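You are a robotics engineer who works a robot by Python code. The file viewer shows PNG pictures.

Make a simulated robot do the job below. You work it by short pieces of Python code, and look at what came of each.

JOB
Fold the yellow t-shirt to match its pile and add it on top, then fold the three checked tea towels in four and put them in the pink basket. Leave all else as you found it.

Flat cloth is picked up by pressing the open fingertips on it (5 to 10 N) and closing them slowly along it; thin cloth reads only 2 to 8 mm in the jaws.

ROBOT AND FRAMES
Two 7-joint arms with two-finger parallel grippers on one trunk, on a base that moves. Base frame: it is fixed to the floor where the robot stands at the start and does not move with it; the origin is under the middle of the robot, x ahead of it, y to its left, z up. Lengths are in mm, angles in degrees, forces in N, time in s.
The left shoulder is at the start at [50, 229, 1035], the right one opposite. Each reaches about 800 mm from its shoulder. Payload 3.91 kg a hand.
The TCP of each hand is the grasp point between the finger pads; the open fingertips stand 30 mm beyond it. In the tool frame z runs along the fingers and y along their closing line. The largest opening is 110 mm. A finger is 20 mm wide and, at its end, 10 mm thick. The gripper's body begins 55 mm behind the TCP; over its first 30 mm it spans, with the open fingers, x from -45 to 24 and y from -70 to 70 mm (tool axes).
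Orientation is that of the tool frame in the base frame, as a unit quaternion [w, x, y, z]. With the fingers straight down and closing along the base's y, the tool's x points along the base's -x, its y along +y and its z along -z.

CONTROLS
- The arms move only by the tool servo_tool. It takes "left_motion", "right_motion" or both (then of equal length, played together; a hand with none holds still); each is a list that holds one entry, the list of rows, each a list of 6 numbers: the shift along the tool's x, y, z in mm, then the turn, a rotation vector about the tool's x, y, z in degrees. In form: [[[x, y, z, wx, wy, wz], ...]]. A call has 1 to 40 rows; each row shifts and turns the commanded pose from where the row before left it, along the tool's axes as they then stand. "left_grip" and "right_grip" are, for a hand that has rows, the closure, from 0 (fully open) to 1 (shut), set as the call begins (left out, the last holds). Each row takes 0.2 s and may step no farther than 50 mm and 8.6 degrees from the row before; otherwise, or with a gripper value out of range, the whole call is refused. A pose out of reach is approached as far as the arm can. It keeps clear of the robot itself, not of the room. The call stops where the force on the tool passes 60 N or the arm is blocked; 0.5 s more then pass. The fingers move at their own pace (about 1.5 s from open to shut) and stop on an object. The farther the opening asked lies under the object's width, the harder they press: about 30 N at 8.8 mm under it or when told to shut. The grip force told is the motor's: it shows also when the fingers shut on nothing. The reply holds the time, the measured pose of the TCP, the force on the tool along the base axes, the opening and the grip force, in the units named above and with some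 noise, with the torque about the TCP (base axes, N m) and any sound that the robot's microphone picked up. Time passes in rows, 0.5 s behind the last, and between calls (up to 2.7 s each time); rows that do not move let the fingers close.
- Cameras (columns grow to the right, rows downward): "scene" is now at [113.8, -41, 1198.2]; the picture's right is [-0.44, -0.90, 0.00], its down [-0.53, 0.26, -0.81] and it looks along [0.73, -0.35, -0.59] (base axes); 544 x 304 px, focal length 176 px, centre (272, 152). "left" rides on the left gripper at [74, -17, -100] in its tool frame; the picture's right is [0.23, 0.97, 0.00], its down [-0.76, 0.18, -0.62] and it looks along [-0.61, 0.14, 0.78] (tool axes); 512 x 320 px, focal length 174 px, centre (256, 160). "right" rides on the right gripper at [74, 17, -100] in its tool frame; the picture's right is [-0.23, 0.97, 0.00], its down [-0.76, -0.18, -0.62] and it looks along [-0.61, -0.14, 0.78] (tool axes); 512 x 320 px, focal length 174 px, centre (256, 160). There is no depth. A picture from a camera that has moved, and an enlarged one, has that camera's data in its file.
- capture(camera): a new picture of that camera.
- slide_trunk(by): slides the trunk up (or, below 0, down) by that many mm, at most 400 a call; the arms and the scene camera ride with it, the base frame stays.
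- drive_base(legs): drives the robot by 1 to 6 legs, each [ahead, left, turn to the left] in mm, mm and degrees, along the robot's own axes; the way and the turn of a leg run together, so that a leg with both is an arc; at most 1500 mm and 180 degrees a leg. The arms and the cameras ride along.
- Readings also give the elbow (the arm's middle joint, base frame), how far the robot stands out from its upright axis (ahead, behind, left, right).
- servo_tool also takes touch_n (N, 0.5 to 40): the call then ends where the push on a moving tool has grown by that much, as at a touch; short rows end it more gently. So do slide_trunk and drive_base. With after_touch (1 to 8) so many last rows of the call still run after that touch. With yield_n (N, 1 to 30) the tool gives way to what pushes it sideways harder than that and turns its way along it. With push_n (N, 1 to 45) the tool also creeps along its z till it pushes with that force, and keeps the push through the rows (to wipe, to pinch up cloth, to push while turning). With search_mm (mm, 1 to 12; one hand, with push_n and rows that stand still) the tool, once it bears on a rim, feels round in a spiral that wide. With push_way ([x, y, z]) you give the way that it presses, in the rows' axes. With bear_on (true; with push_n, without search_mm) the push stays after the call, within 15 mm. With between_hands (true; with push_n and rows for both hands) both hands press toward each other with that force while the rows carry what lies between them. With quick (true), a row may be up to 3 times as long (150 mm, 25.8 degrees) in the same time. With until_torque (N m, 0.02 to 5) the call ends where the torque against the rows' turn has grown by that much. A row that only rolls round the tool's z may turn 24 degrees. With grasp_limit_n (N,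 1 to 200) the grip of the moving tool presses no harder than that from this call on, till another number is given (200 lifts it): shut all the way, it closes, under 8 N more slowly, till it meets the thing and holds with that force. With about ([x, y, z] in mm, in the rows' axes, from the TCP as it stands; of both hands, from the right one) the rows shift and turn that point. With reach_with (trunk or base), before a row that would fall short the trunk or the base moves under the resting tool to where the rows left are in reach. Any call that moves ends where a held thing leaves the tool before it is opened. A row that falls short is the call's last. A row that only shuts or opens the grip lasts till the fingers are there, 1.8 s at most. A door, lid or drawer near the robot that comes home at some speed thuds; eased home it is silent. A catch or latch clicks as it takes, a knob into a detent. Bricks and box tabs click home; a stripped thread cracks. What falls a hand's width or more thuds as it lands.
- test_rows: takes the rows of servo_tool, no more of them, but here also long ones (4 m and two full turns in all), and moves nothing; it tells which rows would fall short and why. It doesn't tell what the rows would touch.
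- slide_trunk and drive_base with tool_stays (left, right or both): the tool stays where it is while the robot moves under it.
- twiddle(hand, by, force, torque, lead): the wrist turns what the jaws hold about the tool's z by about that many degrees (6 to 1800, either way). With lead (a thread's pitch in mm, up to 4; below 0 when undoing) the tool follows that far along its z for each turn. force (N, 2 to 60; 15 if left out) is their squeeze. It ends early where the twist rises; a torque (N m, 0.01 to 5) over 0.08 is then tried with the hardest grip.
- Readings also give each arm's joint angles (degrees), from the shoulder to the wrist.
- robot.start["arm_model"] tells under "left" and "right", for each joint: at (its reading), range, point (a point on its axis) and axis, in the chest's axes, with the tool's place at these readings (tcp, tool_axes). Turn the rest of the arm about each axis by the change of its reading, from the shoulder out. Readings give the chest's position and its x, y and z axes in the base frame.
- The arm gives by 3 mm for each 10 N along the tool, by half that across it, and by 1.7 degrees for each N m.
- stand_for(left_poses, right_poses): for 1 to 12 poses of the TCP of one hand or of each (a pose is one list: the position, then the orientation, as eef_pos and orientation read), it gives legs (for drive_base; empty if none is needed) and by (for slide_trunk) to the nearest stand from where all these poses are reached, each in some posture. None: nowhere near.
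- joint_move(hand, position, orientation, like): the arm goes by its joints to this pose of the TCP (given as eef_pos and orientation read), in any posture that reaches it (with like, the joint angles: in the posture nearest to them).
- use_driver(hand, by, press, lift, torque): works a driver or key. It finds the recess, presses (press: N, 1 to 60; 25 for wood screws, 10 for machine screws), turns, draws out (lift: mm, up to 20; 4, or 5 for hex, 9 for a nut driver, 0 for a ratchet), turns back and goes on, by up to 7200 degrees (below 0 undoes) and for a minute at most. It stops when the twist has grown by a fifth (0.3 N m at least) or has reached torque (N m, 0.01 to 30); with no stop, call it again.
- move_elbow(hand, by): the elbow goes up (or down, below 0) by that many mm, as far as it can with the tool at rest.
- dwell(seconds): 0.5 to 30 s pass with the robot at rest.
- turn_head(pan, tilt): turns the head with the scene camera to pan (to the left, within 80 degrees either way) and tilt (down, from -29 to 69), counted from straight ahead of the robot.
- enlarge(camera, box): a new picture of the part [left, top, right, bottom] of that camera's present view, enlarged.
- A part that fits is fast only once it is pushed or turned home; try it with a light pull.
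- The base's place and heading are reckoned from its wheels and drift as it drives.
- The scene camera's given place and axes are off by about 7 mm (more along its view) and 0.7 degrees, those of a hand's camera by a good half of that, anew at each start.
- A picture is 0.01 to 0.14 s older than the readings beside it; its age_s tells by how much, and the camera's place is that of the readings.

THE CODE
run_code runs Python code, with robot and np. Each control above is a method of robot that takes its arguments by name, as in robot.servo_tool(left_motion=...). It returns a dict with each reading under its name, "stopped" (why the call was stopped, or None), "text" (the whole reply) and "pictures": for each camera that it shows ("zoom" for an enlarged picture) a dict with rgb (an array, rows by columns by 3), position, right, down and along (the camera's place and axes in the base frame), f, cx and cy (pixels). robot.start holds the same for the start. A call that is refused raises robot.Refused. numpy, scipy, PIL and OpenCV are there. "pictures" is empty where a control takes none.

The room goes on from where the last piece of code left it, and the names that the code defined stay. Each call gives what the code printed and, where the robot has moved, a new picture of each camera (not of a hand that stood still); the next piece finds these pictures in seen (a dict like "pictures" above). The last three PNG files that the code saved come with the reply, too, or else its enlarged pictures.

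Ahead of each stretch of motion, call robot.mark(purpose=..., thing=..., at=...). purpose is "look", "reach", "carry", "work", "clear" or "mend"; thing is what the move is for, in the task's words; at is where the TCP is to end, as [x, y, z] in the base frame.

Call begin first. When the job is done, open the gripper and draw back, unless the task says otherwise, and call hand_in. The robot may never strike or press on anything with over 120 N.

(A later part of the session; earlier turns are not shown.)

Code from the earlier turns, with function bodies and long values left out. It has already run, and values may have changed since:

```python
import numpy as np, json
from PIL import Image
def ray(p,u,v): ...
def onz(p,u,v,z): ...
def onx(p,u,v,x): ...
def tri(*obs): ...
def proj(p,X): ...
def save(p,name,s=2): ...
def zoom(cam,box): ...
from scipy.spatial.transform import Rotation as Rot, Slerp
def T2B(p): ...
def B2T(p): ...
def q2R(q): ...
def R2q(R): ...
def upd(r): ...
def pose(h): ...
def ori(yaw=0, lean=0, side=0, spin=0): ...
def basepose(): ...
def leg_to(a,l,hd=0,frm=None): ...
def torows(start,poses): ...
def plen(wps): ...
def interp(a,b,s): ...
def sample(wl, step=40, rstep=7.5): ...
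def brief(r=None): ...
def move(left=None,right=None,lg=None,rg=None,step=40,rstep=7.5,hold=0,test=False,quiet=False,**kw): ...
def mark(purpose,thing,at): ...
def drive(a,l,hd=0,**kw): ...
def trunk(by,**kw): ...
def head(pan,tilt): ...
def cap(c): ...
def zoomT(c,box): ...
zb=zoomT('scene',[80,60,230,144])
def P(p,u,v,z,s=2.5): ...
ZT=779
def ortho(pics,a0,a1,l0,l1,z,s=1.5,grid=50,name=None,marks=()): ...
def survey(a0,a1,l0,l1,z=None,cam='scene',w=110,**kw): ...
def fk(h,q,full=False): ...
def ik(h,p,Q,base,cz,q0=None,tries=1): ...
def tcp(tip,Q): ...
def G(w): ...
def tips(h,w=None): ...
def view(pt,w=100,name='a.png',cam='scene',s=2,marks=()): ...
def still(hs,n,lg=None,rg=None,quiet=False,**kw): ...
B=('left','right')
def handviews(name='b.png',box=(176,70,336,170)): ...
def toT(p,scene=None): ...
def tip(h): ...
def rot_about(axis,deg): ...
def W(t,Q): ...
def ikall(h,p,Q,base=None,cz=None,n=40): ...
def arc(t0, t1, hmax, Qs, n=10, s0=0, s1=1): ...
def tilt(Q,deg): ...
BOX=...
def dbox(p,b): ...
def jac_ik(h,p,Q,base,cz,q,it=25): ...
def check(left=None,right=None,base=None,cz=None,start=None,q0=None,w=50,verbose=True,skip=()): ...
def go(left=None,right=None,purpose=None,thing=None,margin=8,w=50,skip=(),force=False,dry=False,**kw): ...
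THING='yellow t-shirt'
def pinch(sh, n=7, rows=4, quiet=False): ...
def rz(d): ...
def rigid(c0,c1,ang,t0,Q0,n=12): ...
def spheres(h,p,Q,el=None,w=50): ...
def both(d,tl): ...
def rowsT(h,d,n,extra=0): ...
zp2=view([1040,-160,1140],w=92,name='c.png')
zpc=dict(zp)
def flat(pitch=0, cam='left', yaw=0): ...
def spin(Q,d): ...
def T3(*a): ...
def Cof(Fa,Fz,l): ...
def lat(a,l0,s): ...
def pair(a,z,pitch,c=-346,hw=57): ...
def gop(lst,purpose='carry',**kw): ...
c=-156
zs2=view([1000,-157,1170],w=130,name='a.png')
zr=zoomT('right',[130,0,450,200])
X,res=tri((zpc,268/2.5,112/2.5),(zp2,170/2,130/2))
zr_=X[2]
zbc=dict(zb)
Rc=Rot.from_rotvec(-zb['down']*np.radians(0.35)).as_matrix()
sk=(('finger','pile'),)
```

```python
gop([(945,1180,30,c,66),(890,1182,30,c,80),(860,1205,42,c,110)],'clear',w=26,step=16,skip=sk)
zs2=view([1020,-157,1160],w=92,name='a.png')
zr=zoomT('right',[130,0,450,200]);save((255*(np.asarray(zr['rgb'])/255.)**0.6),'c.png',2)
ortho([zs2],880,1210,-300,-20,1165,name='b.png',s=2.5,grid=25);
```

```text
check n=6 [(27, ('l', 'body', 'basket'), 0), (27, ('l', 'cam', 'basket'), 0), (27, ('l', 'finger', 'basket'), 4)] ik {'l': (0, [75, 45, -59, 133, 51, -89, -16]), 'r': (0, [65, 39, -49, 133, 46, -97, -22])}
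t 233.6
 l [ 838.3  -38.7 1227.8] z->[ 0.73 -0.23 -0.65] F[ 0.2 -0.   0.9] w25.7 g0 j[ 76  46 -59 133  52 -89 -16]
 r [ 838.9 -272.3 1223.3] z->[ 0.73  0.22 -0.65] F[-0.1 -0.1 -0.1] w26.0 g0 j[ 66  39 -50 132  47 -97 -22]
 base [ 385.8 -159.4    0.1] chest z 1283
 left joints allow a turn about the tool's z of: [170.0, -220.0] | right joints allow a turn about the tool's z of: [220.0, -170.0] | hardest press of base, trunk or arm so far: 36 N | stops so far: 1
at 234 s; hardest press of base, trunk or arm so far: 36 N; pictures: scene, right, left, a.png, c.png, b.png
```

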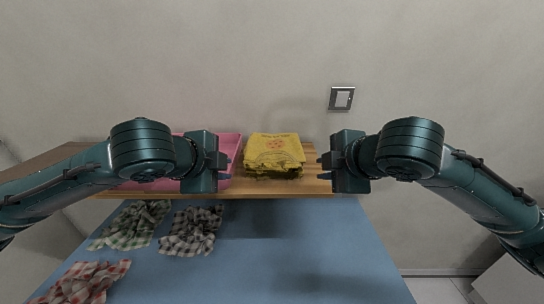

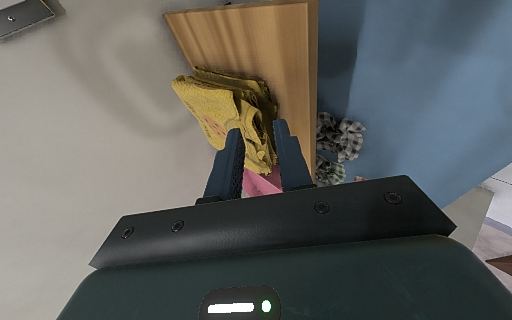

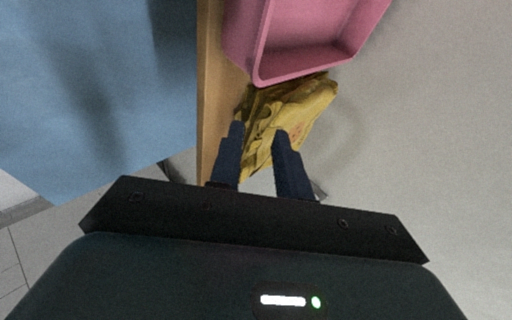

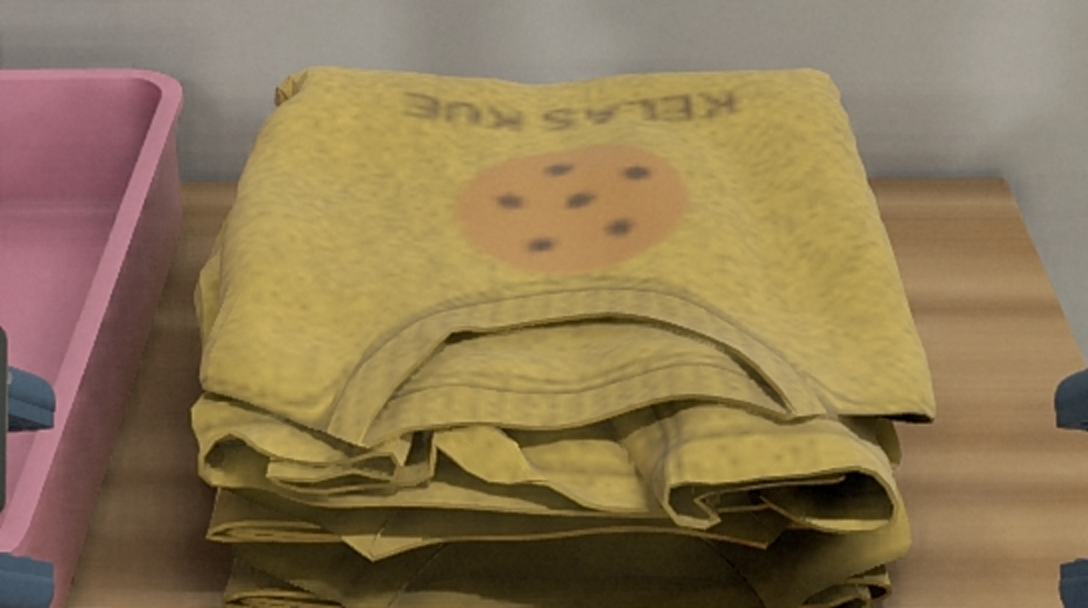

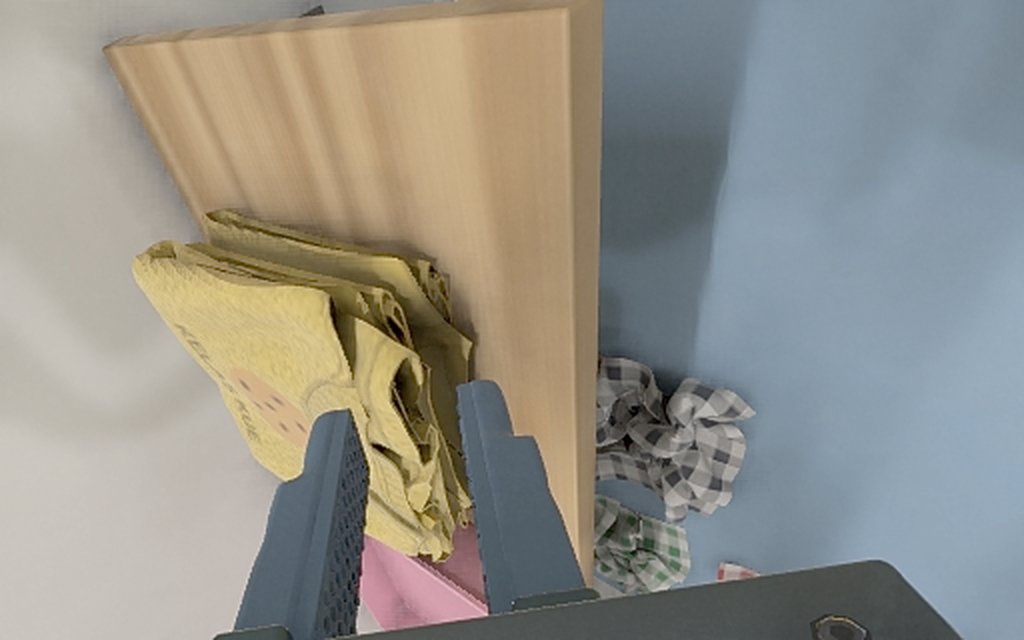

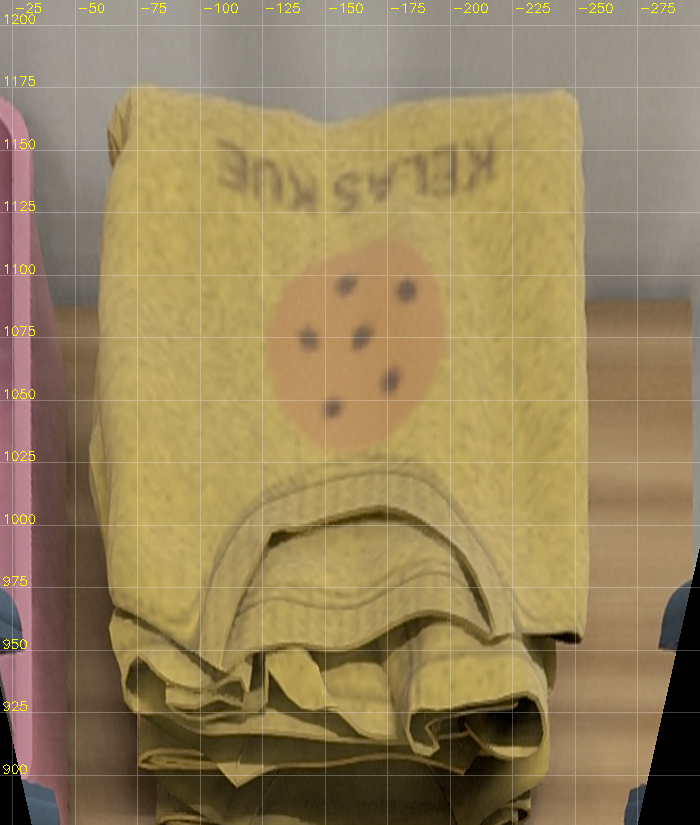

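```python
THING='grey checked tea towel'
BOX['pile']=([915,-255,1108],[1155,-55,1182])
mark('reach',THING,[650,450,1000])
drive(280,190,0)
go([W([660,530,1080],ori(-20,15))],[W([660,-150,1080],ori(20,15))],None,rstep=8.4,lg=G(30),rg=G(30),w=30)
trunk(-130);head(0,42)
picsT=survey(590,1200,40,640,name='a.png',s=1.9,z=ZT+12,w=92)
```

```text
t 237.6
 l [ 730.4  321.4 1226.9] z->[ 0.73 -0.23 -0.65] F[-0.  -0.2  0.9] w25.7 g0 j[ 76  46 -59 133  52 -89 -16]
 r [ 730.3   87.9 1223. ] z->[ 0.73  0.22 -0.65] F[-0.3  0.1 -0.1] w26.0 g0 j[ 66  39 -50 132  46 -97 -22]
 base [279.7 201.9  -0.5] chest z 1283
 hardest press of base, trunk or arm so far: 36 N | stops so far: 1
 check n=12 [] ik {'l': (0, [53, 86, -50, 129, 84, -81, 23]), 'r': (0, [25, 84, -20, 126, 84, -83, 18])}
t 240.0
 l [ 652.5  533.  1108.5] z->[ 0.24 -0.09 -0.97] F[-0.4 -0.2  0.2] w29.8 g0 j[ 52  84 -48 128  84 -81  23]
 r [ 653.1 -152.6 1109.2] z->[ 0.24  0.09 -0.97] F[-0.2 -0.3  0. ] w30.0 g0 j[ 26  84 -21 126  84 -82  18]
 base [279.6 202.1  -0.5] chest z 1283
 left joints allow a turn about the tool's z of: [190.0, -150.0] | right joints allow a turn about the tool's z of: [150.0, -190.0] | hardest press of base, trunk or arm so far: 36 N | stops so far: 1
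t 242.4
 l [652.4 532.7 980.2] z->[ 0.24 -0.09 -0.97] F[-0.7 -0.2  0.3] w29.8 g0 j[ 54  84 -50 128  84 -82  23]
 r [ 652.9 -152.3  979.8] z->[ 0.24  0.09 -0.97] F[ 0.1 -0.3  0. ] w30.0 g0 j[ 29  85 -25 126  85 -82  18]
 base [279.6 202.1  -0.5] chest z 1152
 hardest press of base, trunk or arm so far: 36 N | stops so far: 1
at 244 s; hardest press of base, trunk or arm so far: 36 N; pictures: scene, right, left, a.png
```

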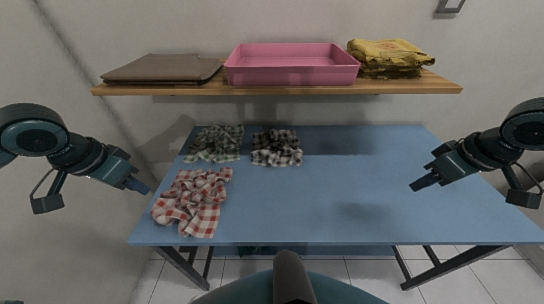

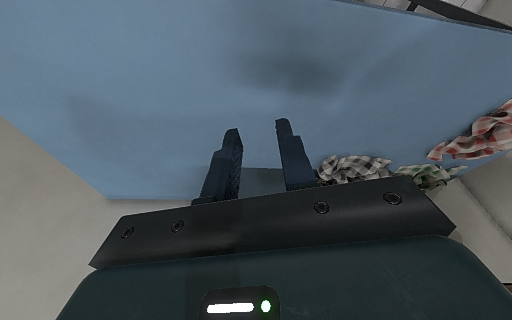

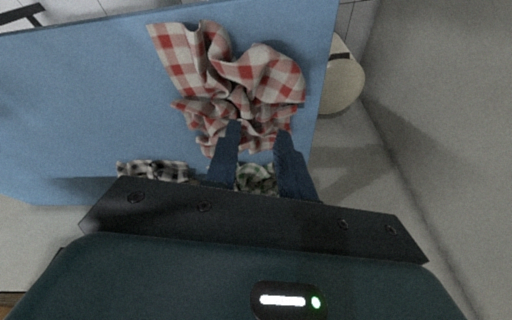

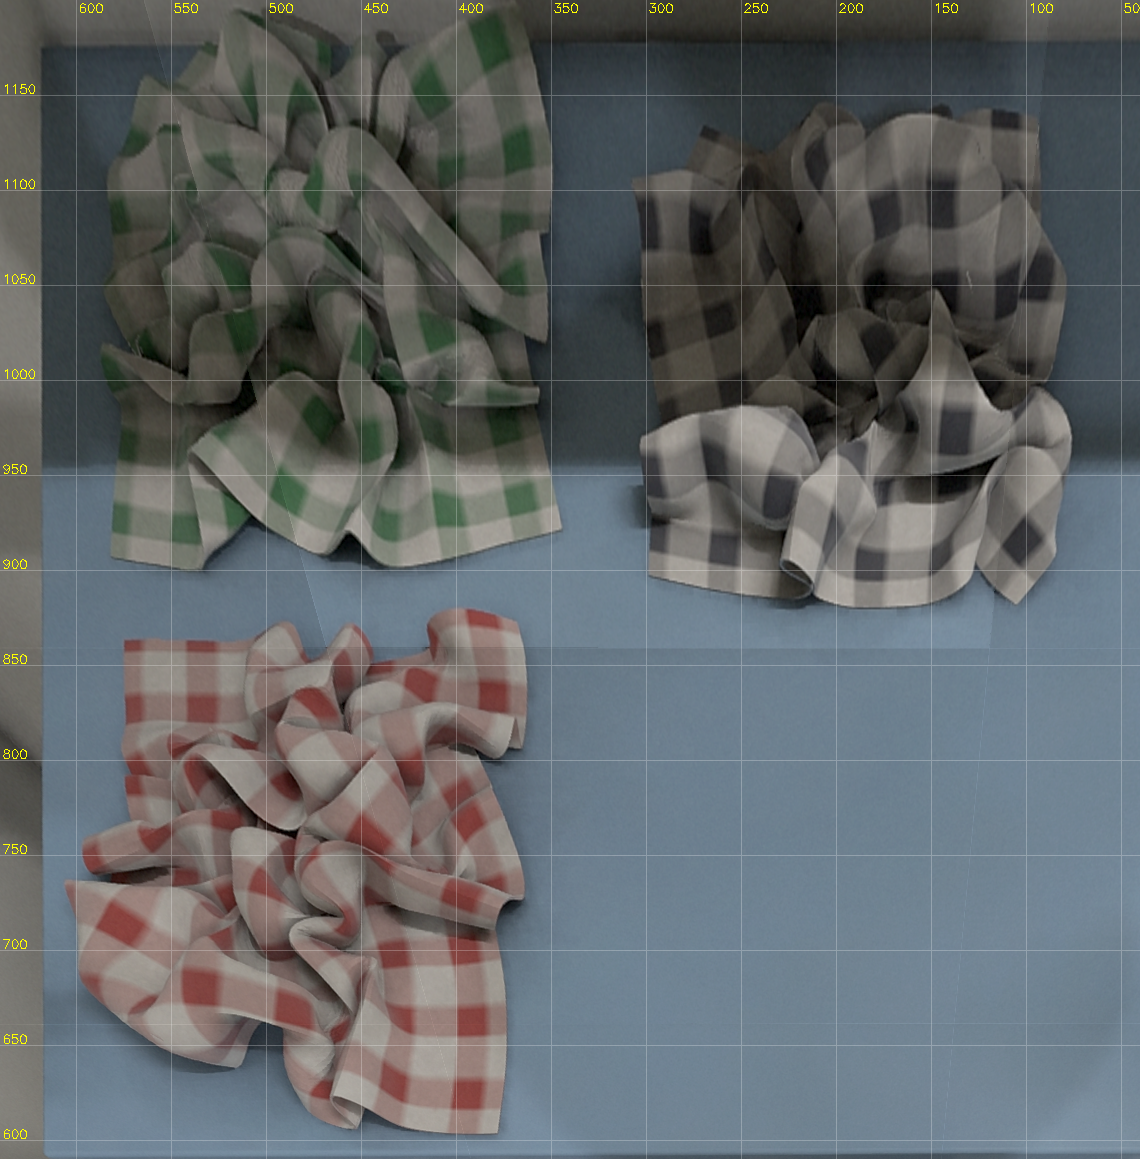

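```python
def bright(z,name,g=0.6,s=2): save((255*(np.asarray(z['rgb'])/255.)**g),name,s)
zg=zoomT('scene',[236,122,316,172]);bright(zg,'a.png',s=2.5)
zg2=zoomT('right',[305,140,415,195]);bright(zg2,'b.png',s=2.5)
zg3=zoomT('left',[105,140,205,190]);bright(zg3,'c.png',s=2.5)
```

```text
at 244 s; hardest press of base, trunk or arm so far: 36 N; pictures: a.png, b.png, c.png
```

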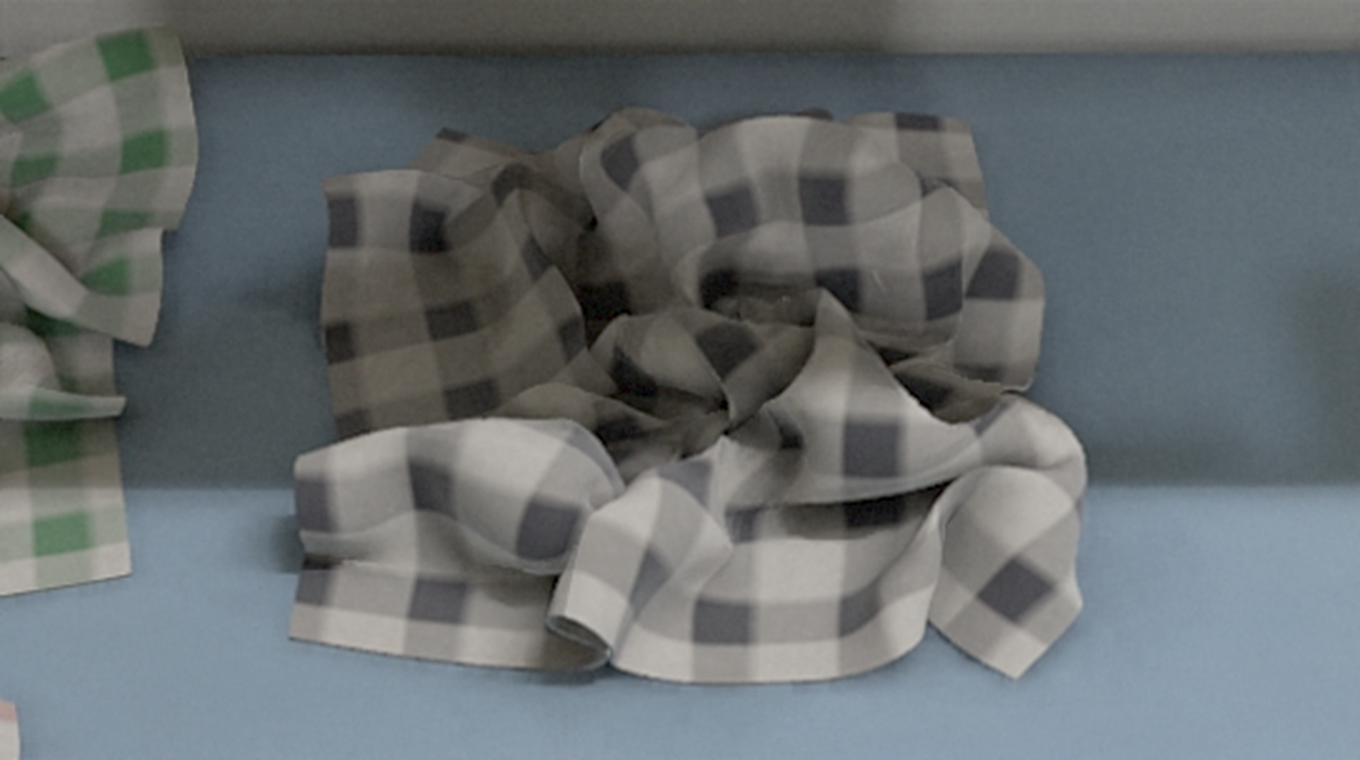

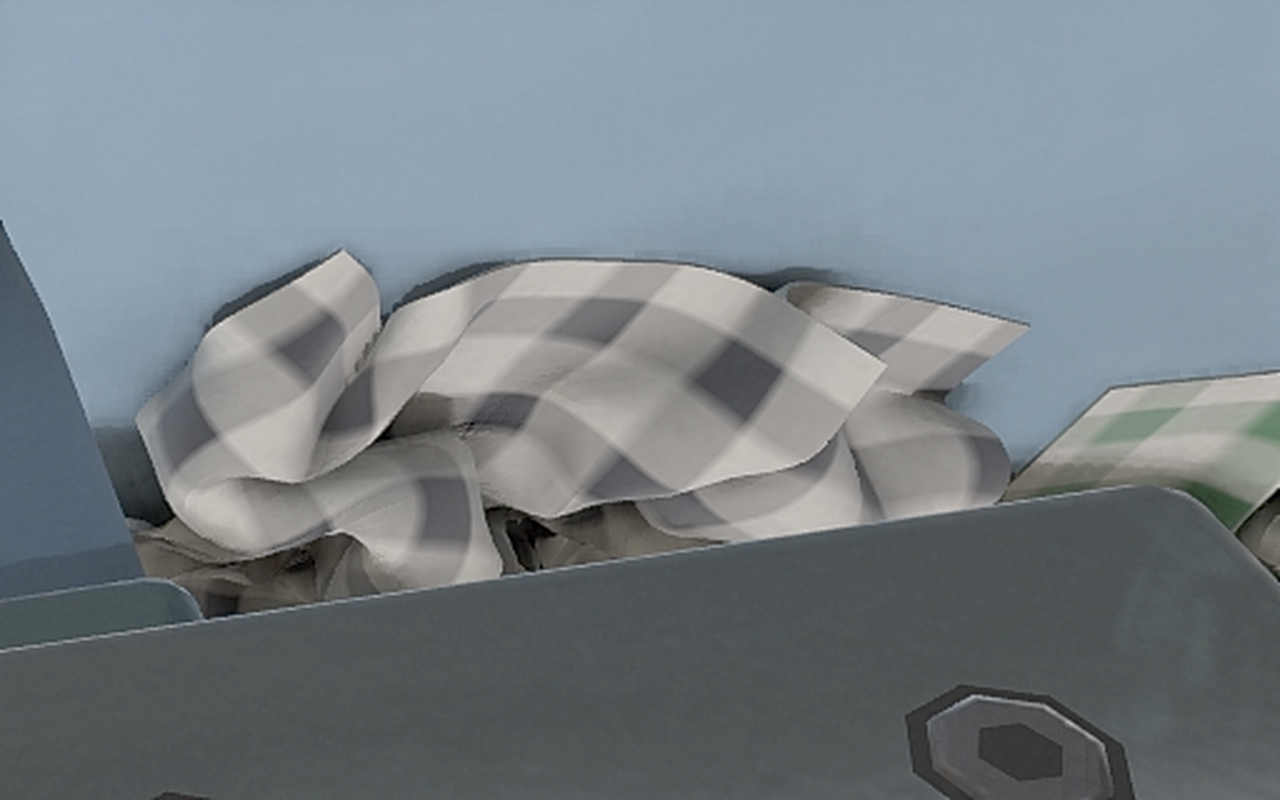

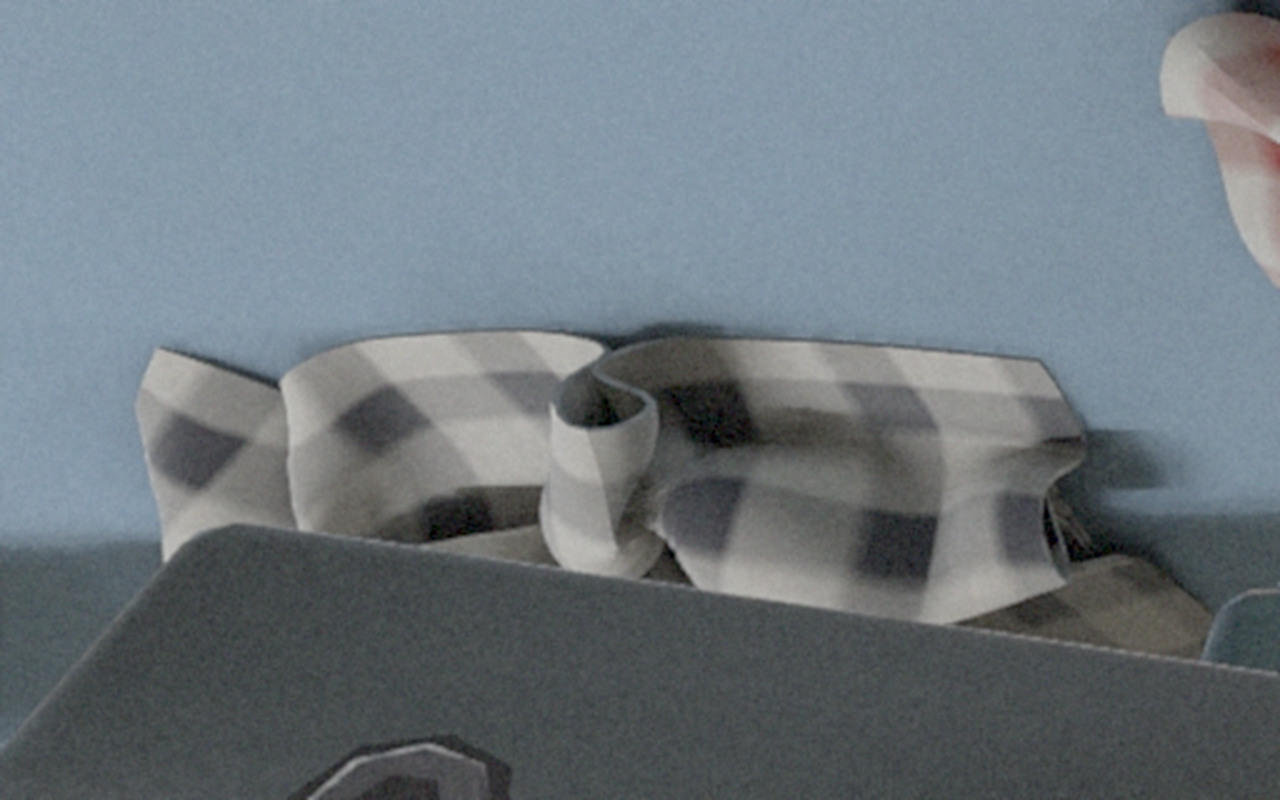

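```python
QL,QR=ori(-92,22),ori(45,22)
print(go([W([800,330,870],ori(-70,22)),W([860,290,812],QL),W([910,286,802],QL)],[W([780,20,860],ori(40,22)),W([860,80,812],QR),W([902,100,802],QR)],dry=True,w=25))
for bs,cz in(((330,200,0),1100),((350,200,0),1060),((350,200,0),1150)):
    print(bs,cz,[round(ik(h,*W(t,Q_),bs,cz,tries=3)[0]) for h,t,Q_ in(('left',[910,286,785],QL),('right',[902,100,782],QR))])
```

```text
check n=17 [(3, ('l', 'wrist', 'shelf'), 13), (16, ('l', 'forearm', 'shelf'), 16), (22, ('r', 'wrist', 'shelf'), 16), (30, ('l', 'wrist', 'basket'), 13)] ik {'l': (0, [70, 6, -64, 27, 82, -77, -78]), 'r': (0, [55, 17, -51, 63, 53, -74, -13])}
False
(330, 200, 0) 1100 [0, 0]
(350, 200, 0) 1060 [0, 0]
(350, 200, 0) 1150 [0, 0]
at 244 s; hardest press of base, trunk or arm so far: 36 N; pictures: scene
```

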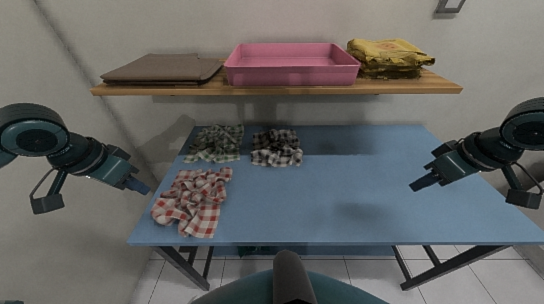

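```python
QL=ori(-92,24)
go([W([760,320,870],ori(-70,22)),W([820,290,803],QL),W([910,286,800],QL)],[W([760,10,860],ori(40,22)),W([840,70,805],QR),W([902,100,799],QR)],'reach',w=25,lg=G(25),rg=G(25),hold=1)
def hand_ortho(h,name,r=65,z=None,s=4):
    t=tip(h);z=(ZT+(6 if h=='left' else 1.5)) if z is None else z
    zz=zoomT(h,[136,20,376,170]);ortho([cap(h),zz],t[0]-r,t[0]+r,t[1]-r,t[1]+r,z,name=name,s=s,grid=20,marks=tips(h))
def two_ortho(name='b.png',**kw):
    hand_ortho('left','_l.png',**kw);hand_ortho('right','_r.png',**kw)
    a,b=np.array(Image.open('_l.png')),np.array(Image.open('_r.png'));import os;os.remove('_l.png');os.remove('_r.png');H=min(len(a),len(b));Image.fromarray(np.hstack([a[:H],b[:H]])).save(name)
two_ortho();view([910,195,790],w=110,marks=tips('left')+tips('right'));
```

```text
check n=18 [(15, ('l', 'wrist', 'shelf'), 16), (20, ('l', 'forearm', 'shelf'), 17), (25, ('r', 'wrist', 'shelf'), 17)] ik {'l': (0, [70, 7, -63, 26, 84, -76, -79]), 'r': (0, [55, 17, -51, 63, 53, -74, -14])}
t 246.8
 l [911.7 298.9 827.8] z->[-0.01 -0.41 -0.91] F[ 0.8 -0.8  0.9] w24.8 g0 j[ 70   4 -61  21  82 -76 -82]
 r [894.9  92.5 827.6] z->[ 0.27  0.27 -0.93] F[-0.1 -0.3 -0.1] w25.0 g0 j[ 54  16 -50  62  52 -74 -14]
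 base [279.6 202.1  -0.5] chest z 1153
 left joints allow a turn about the tool's z of: [90.0, -250.0] | right joints allow a turn about the tool's z of: [220.0, -160.0] | hardest press of base, trunk or arm so far: 36 N | stops so far: 1
at 247 s; hardest press of base, trunk or arm so far: 36 N; pictures: scene, right, left, b.png, a.png
```

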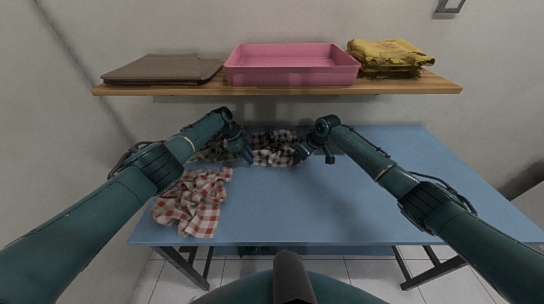

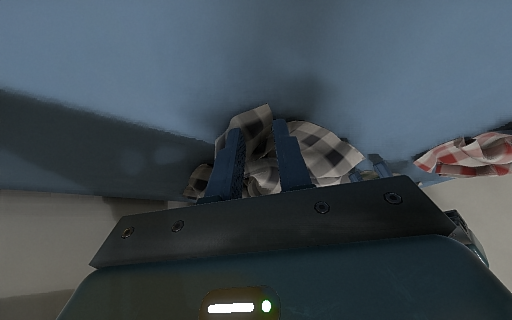

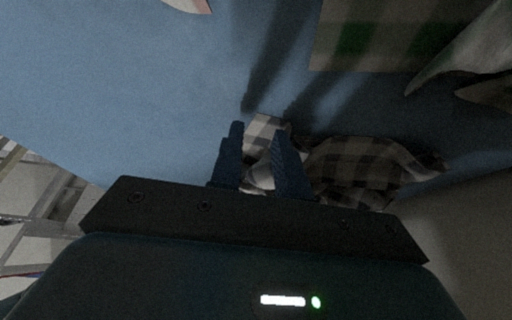

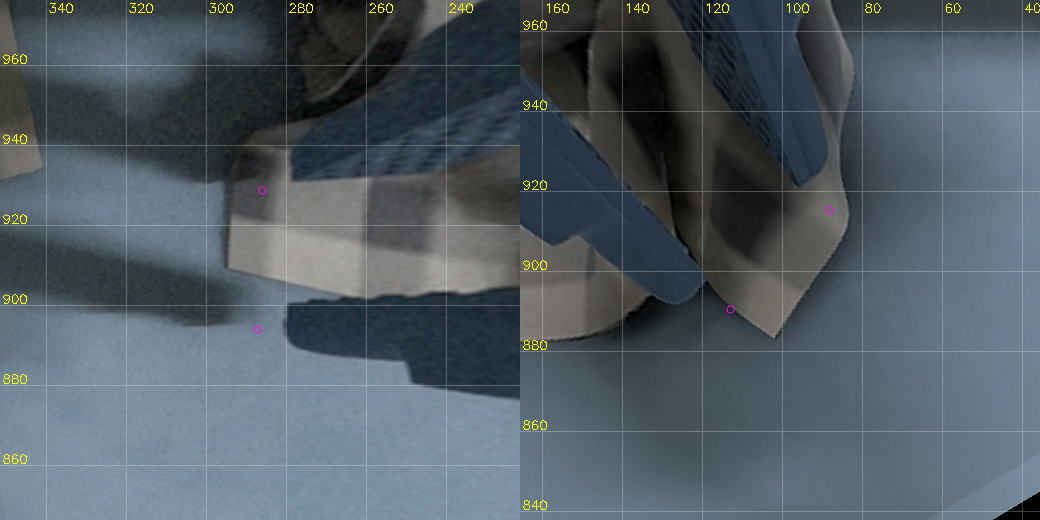

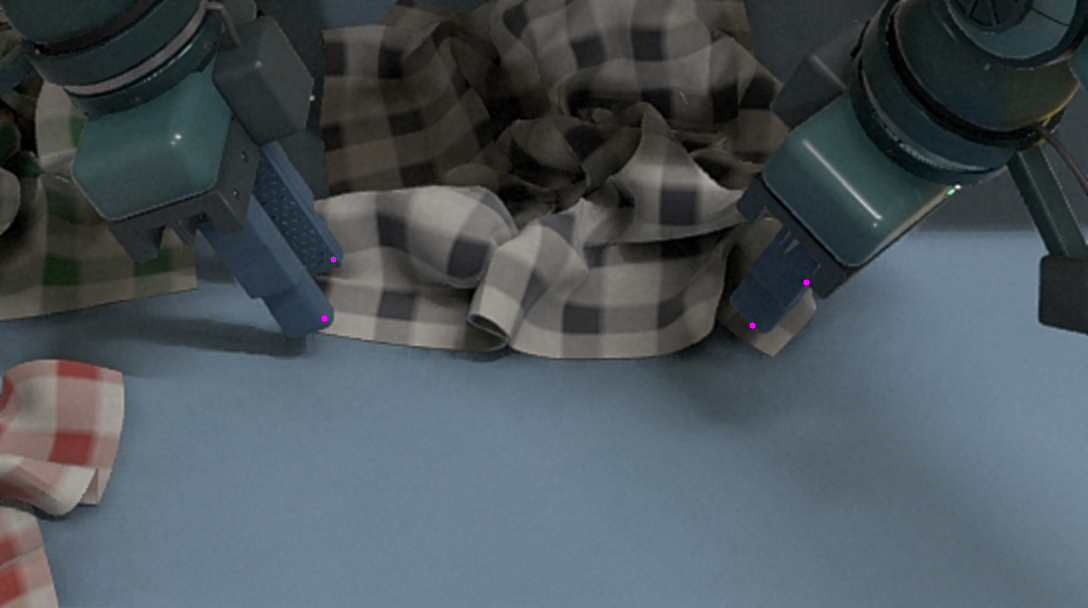

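```python
go([W([919,279,793],QL)],[W([908,105,789],QR)],None,w=22,lg=G(22),rg=G(22),step=6,quiet=True)
still(B,2,push_n=7,quiet=True)
pinch(dict(left=[-4,0,0],right=[-3,3,0]),rows=2)
handviews();print(tip('left'),tip('right'))
```

```text
check n=1 [(19, ('l', 'forearm', 'shelf'), 0), (23, ('l', 'wrist', 'shelf'), 0), (31, ('r', 'wrist', 'shelf'), 0)] ik {'l': (3, [73, -2, -60, 8, 82, -75, -89]), 'r': (0, [55, 14, -50, 59, 52, -72, -15])}
  left hand would fall short: row 2, 3 (row 2: the arm is stretched; short by 3.0 mm and 0.0 degrees; the last pose is in reach with the trunk moved by -50.0 mm; with reach_with the robot looks for a place from which the rows are in reach)
Traceback (most recent call last):
  File "code85", line 2, in <module>
    go([W([919,279,793],QL)],[W([908,105,789],QR)],None,w=22,lg=G(22),rg=G(22),step=6,quiet=True)
    ~~^^^^^^^^^^^^^^^^^^^^^^^^^^^^^^^^^^^^^^^^^^^^^^^^^^^^^^^^^^^^^^^^^^^^^^^^^^^^^^^^^^^^^^^^^^^
  File "code31", line 65, in go
    if not(ok or force): raise RuntimeError('not moved: clearance %.0f'%m)
                         ^^^^^^^^^^^^^^^^^^^^^^^^^^^^^^^^^^^^^^^^^^^^^^^^^
RuntimeError: not moved: clearance 19
at 247 s; hardest press of base, trunk or arm so far: 36 N; pictures: scene
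```

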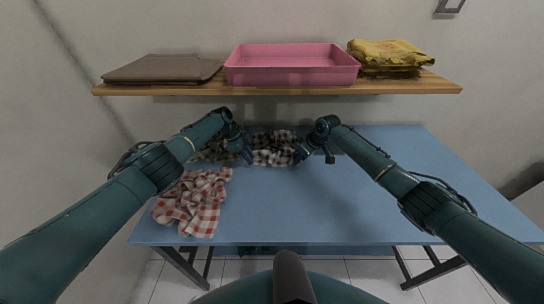

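```python
trunk(-70,tool_stays='both')
go([W([919,279,793],QL)],[W([908,105,789],QR)],None,w=22,lg=G(22),rg=G(22),step=6,quiet=True)
still(B,2,push_n=7,quiet=True)
pinch(dict(left=[-4,0,0],right=[-3,3,0]),rows=2)
handviews();print(tip('left'),tip('right'))
```

```text
t 248.6
 l [911.6 298.9 828.6] z->[-0.01 -0.41 -0.91] F[ 0.8 -0.7  1. ] w24.8 g0 j[ 74  10 -63  35  84 -83 -72]
 r [895.1  92.2 828.1] z->[ 0.27  0.27 -0.93] F[-0.2 -0.4  0.1] w25.0 g0 j[ 60  18 -48  68  55 -82 -10]
 base [279.6 202.1  -0.5] chest z 1082
 hardest press of base, trunk or arm so far: 36 N | stops so far: 1
 check n=1 [(23, ('l', 'wrist', 'shelf'), 0), (30, ('l', 'forearm', 'shelf'), 0), (31, ('r', 'wrist', 'shelf'), 0)] ik {'l': (0, [75, 7, -63, 29, 84, -82, -75]), 'r': (0, [60, 16, -49, 66, 54, -81, -12])}
t 252.8
 l [915.9 287.7 816. ] z->[-0.01 -0.41 -0.91] F[2.6 0.6 7.7] w0.0 g23 j[ 74   6 -62  29  83 -81 -75]
 r [900.7 103.  808.3] z->[ 0.28  0.26 -0.92] F[ 1.4 -1.9  7.7] w2.0 g1 j[ 59  16 -50  64  53 -79 -12]
 base [279.6 202.1  -0.5] chest z 1083
 left joints allow a turn about the tool's z of: [90.0, -240.0] | right joints allow a turn about the tool's z of: [220.0, -160.0] | hardest press of base, trunk or arm so far: 36 N | stops so far: 1
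[915.67986697 275.4760918  788.58628086] [909.0368967  110.8365455  780.56155221]
at 253 s; hardest press of base, trunk or arm so far: 36 N; pictures: scene, right, left, b.png
```

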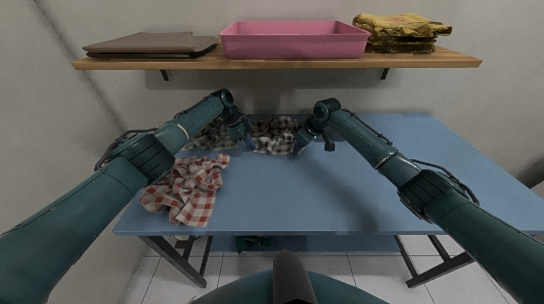

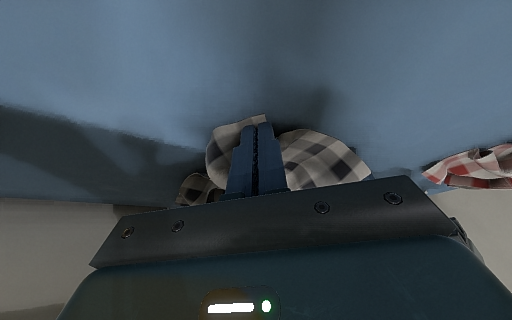

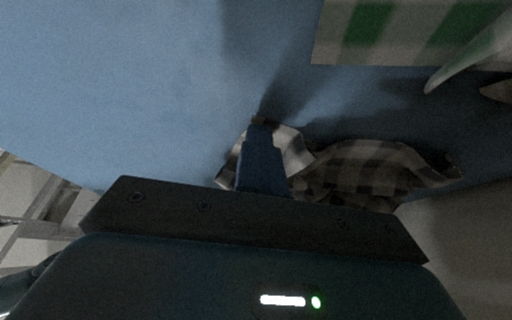

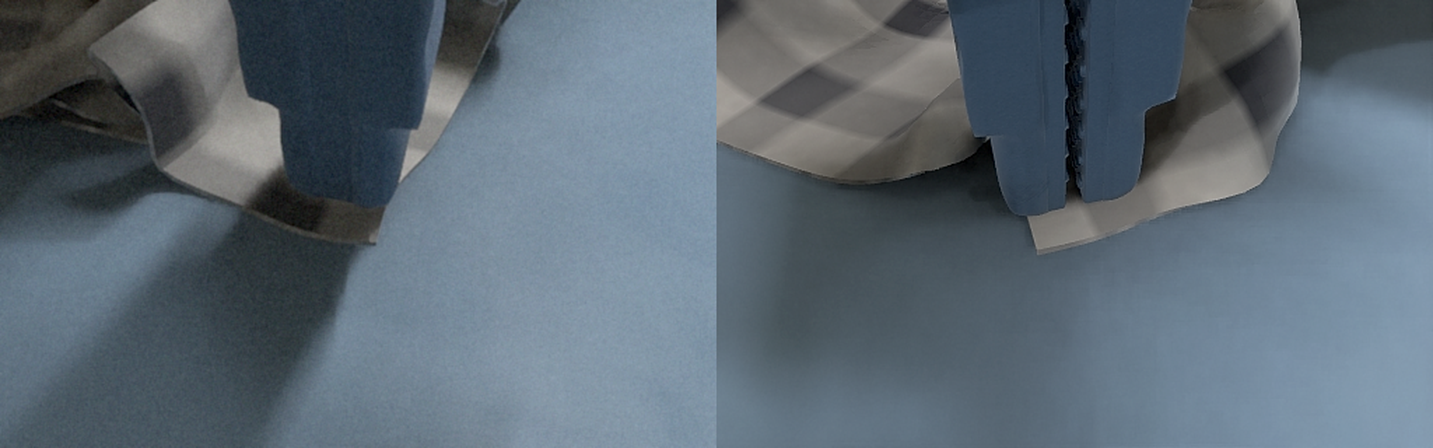

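```python
tL,tR=tip('left'),tip('right')
go([W([850,280,tL[2]-1],ori(-91,18)),W([790,288,tL[2]-2],ori(-90,10))],[W([850,85,tR[2]],ori(65,16)),W([790,55,tR[2]-1],ori(88,10))],'work',w=4,step=16,rstep=6,push_n=4)
tL,tR=tip('left'),tip('right')
move([W(tL+[8,0,22],ori(-90,8))],[W(tR+[8,0,24],ori(88,8))],step=15,quiet=True)
still(B,1,lg=G(42),rg=G(42),quiet=True)
two_ortho();picsT=survey(700,1200,-20,380,name='a.png',s=1.9,z=ZT+4,w=92,marks=tips('left')+tips('right'))
```

```text
check n=7 [(23, ('l', 'wrist', 'shelf'), 1)] ik {'l': (0, [66, 27, -70, 85, 74, -89, -37]), 'r': (0, [56, 30, -54, 87, 66, -96, -44])}
t 255.1
 l [790.5 293.  815.9] z->[ 0.   -0.18 -0.98] F[ 1.1 -1.   4.3] w0.0 g24 j[ 66  26 -68  84  73 -89 -38]
 r [791.8  51.8 808.5] z->[ 0.    0.18 -0.98] F[2.7 0.5 8.3] w1.8 g1 j[ 56  30 -53  86  66 -96 -44]
 base [279.7 202.   -0.5] chest z 1083
 left joints allow a turn about the tool's z of: [130.0, -230.0] | right joints allow a turn about the tool's z of: [230.0, -130.0] | hardest press of base, trunk or arm so far: 36 N | stops so far: 1
at 257 s; hardest press of base, trunk or arm so far: 36 N; pictures: scene, right, left, b.png, a.png
```

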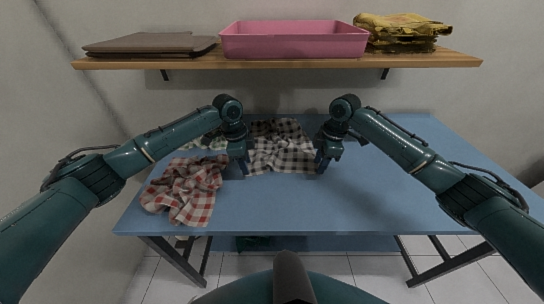

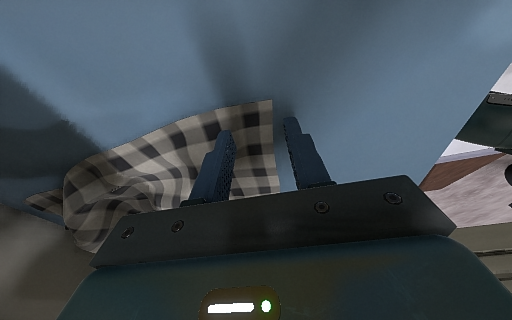

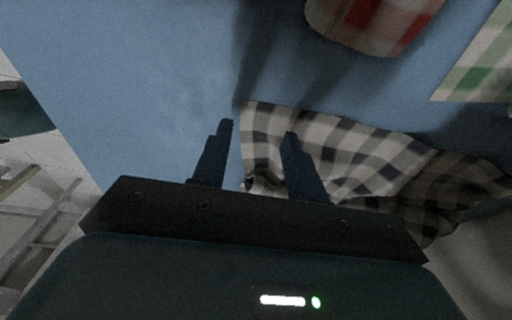

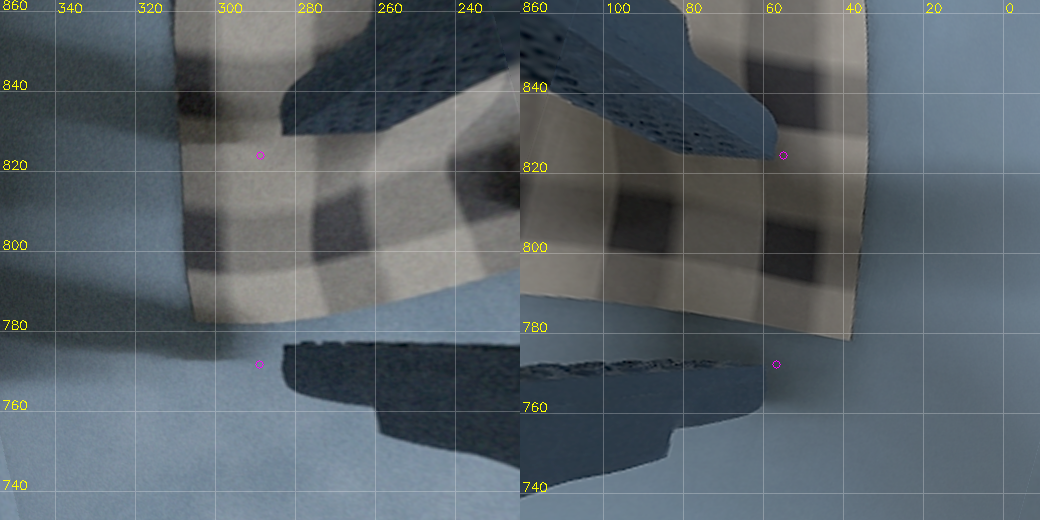

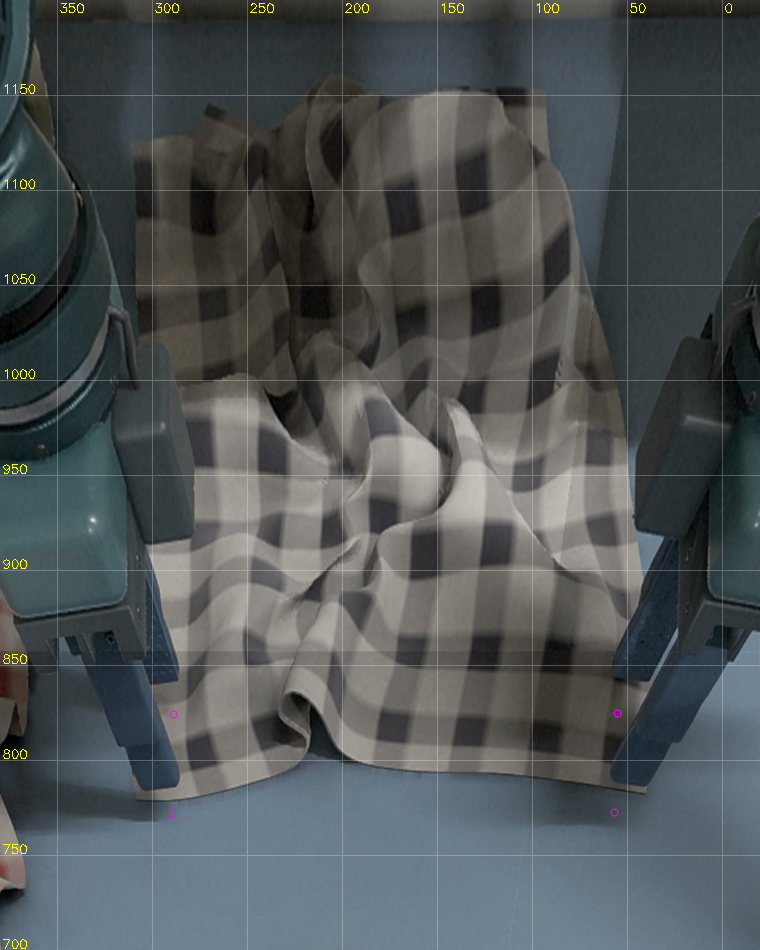

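```python
go([W([811,291,793],ori(-90,6))],[W([810,52,788],ori(90,6))],'reach',w=40,lg=G(40),rg=G(40),step=10,quiet=True)
pinch(dict(left=[-10,0,0],right=[-10,0,0]),rows=3)
handviews();print(tip('left'),tip('right'))
```

```text
check n=1 [] ik {'l': (0, [69, 23, -69, 78, 72, -92, -39]), 'r': (0, [60, 27, -56, 80, 64, -99, -48])}
t 260.7
 l [801.8 293.  815.1] z->[ 0.   -0.11 -0.99] F[ 0.9 -0.   7. ] w2.6 g14 j[ 67  23 -69  80  71 -92 -38]
 r [801.4  50.4 808.1] z->[ 0.    0.11 -0.99] F[0.7 0.2 7. ] w2.9 g6 j[ 58  28 -56  82  64 -98 -47]
 base [279.6 202.1  -0.5] chest z 1083
 left joints allow a turn about the tool's z of: [130.0, -230.0] | right joints allow a turn about the tool's z of: [230.0, -130.0] | hardest press of base, trunk or arm so far: 36 N | stops so far: 1
[801.92848023 289.8377506  785.27115279] [801.43082076  53.74034381 778.2884571 ]
at 261 s; hardest press of base, trunk or arm so far: 36 N; pictures: scene, right, left, b.png
```

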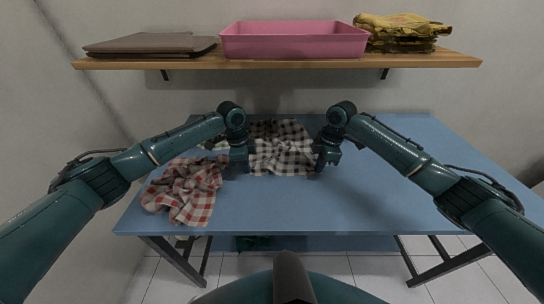

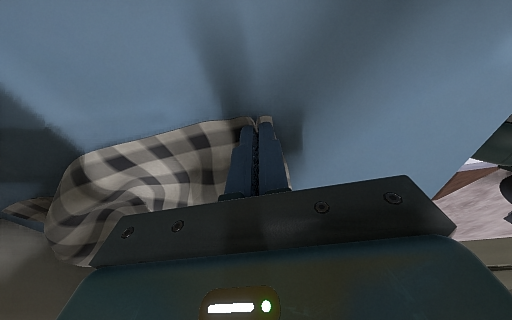

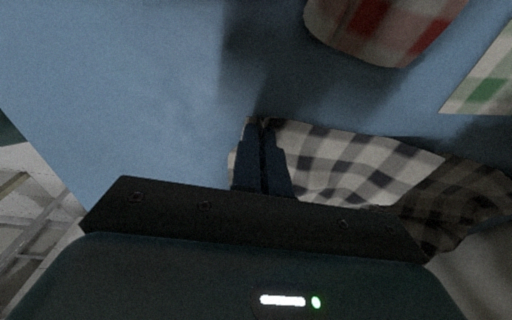

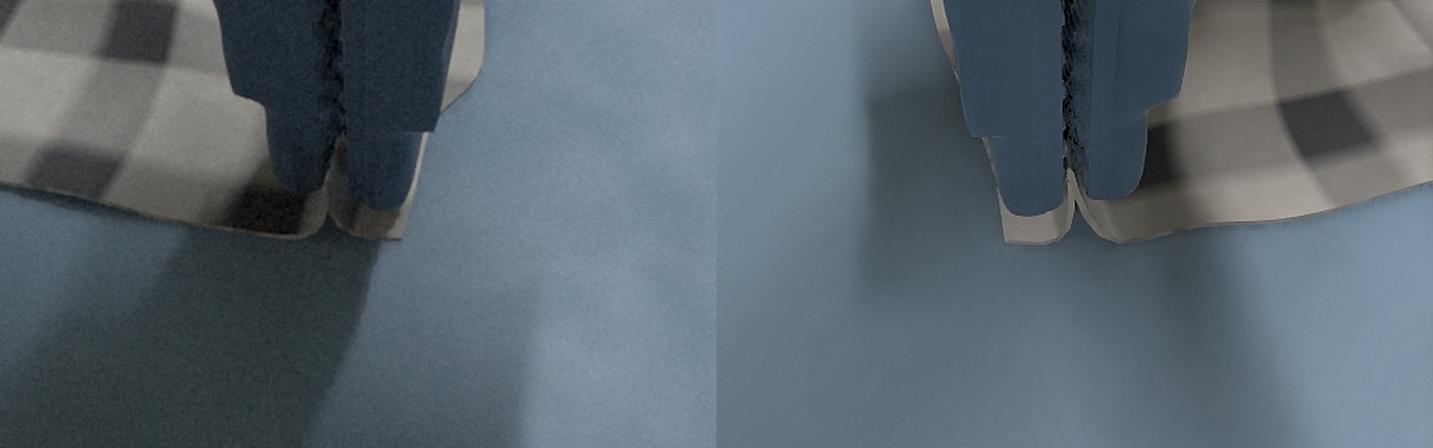

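```python
def qh(h,tl,side=10): return tilt(ori(-90 if h=='left' else 90,side),tl)
def tw(a,z,tl,c,hw,side=10,dl=0): return W([a+dl,c+hw,z+3],qh('left',tl,side)),W([a-dl,c-hw,z-3],qh('right',tl,side))
def got(lst,purpose='work',**kw):
    P_=[tw(*x) for x in lst];return go([p[0] for p in P_],[p[1] for p in P_],purpose,**{'w':4,**kw})
got([(770,815,-8,165,122),(700,900,-15,150,132),(660,1000,-25,140,136)],step=30,quiet=True)
r=got([(660,1000,-25,140,165)],step=4,touch_n=1.5)
print(tip('left')-tip('right'));view([760,140,900],w=230,name='a.png');
```

```text
check n=11 [] ik {'l': (0, [83, 32, -56, 131, 78, -109, -1]), 'r': (0, [64, 52, -33, 136, 83, -110, -23])}
 check n=2 [] ik {'l': (0, [91, 43, -63, 134, 84, -99, -4]), 'r': (0, [70, 66, -41, 136, 88, -98, -28])}
t 265.2 STOPPED: stopped in row 7 (right hand): the force on the tool changed by as much as was asked; the commanded pose now lies on the row's line, as far along as the tool got
 l [ 647.8  297.4 1028.1] z->[ 0.41 -0.17 -0.9 ] F[-0.4 -0.2  0.4] w2.7 g14 j[  91   39  -64  132   83 -100   -3]
 r [ 646.8  -15.6 1023.3] z->[ 0.41  0.17 -0.89] F[ 0.   0.  -0.1] w2.9 g5 j[  72   62  -42  136   87 -100  -24]
 base [279.6 202.1  -0.5] chest z 1084
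 left joints allow a turn about the tool's z of: [170.0, -170.0] | right joints allow a turn about the tool's z of: [190.0, -140.0] | hardest press of base, trunk or arm so far: 36 N | stops so far: 1 | stopped in row 7 (right hand): the force on the tool changed by as much as was asked; the commanded pose now lies on the row's line, as far along as the tool got
[  0.91281874 302.741307     4.76517687]
at 265 s; hardest press of base, trunk or arm so far: 36 N; pictures: scene, right, left, a.png
```

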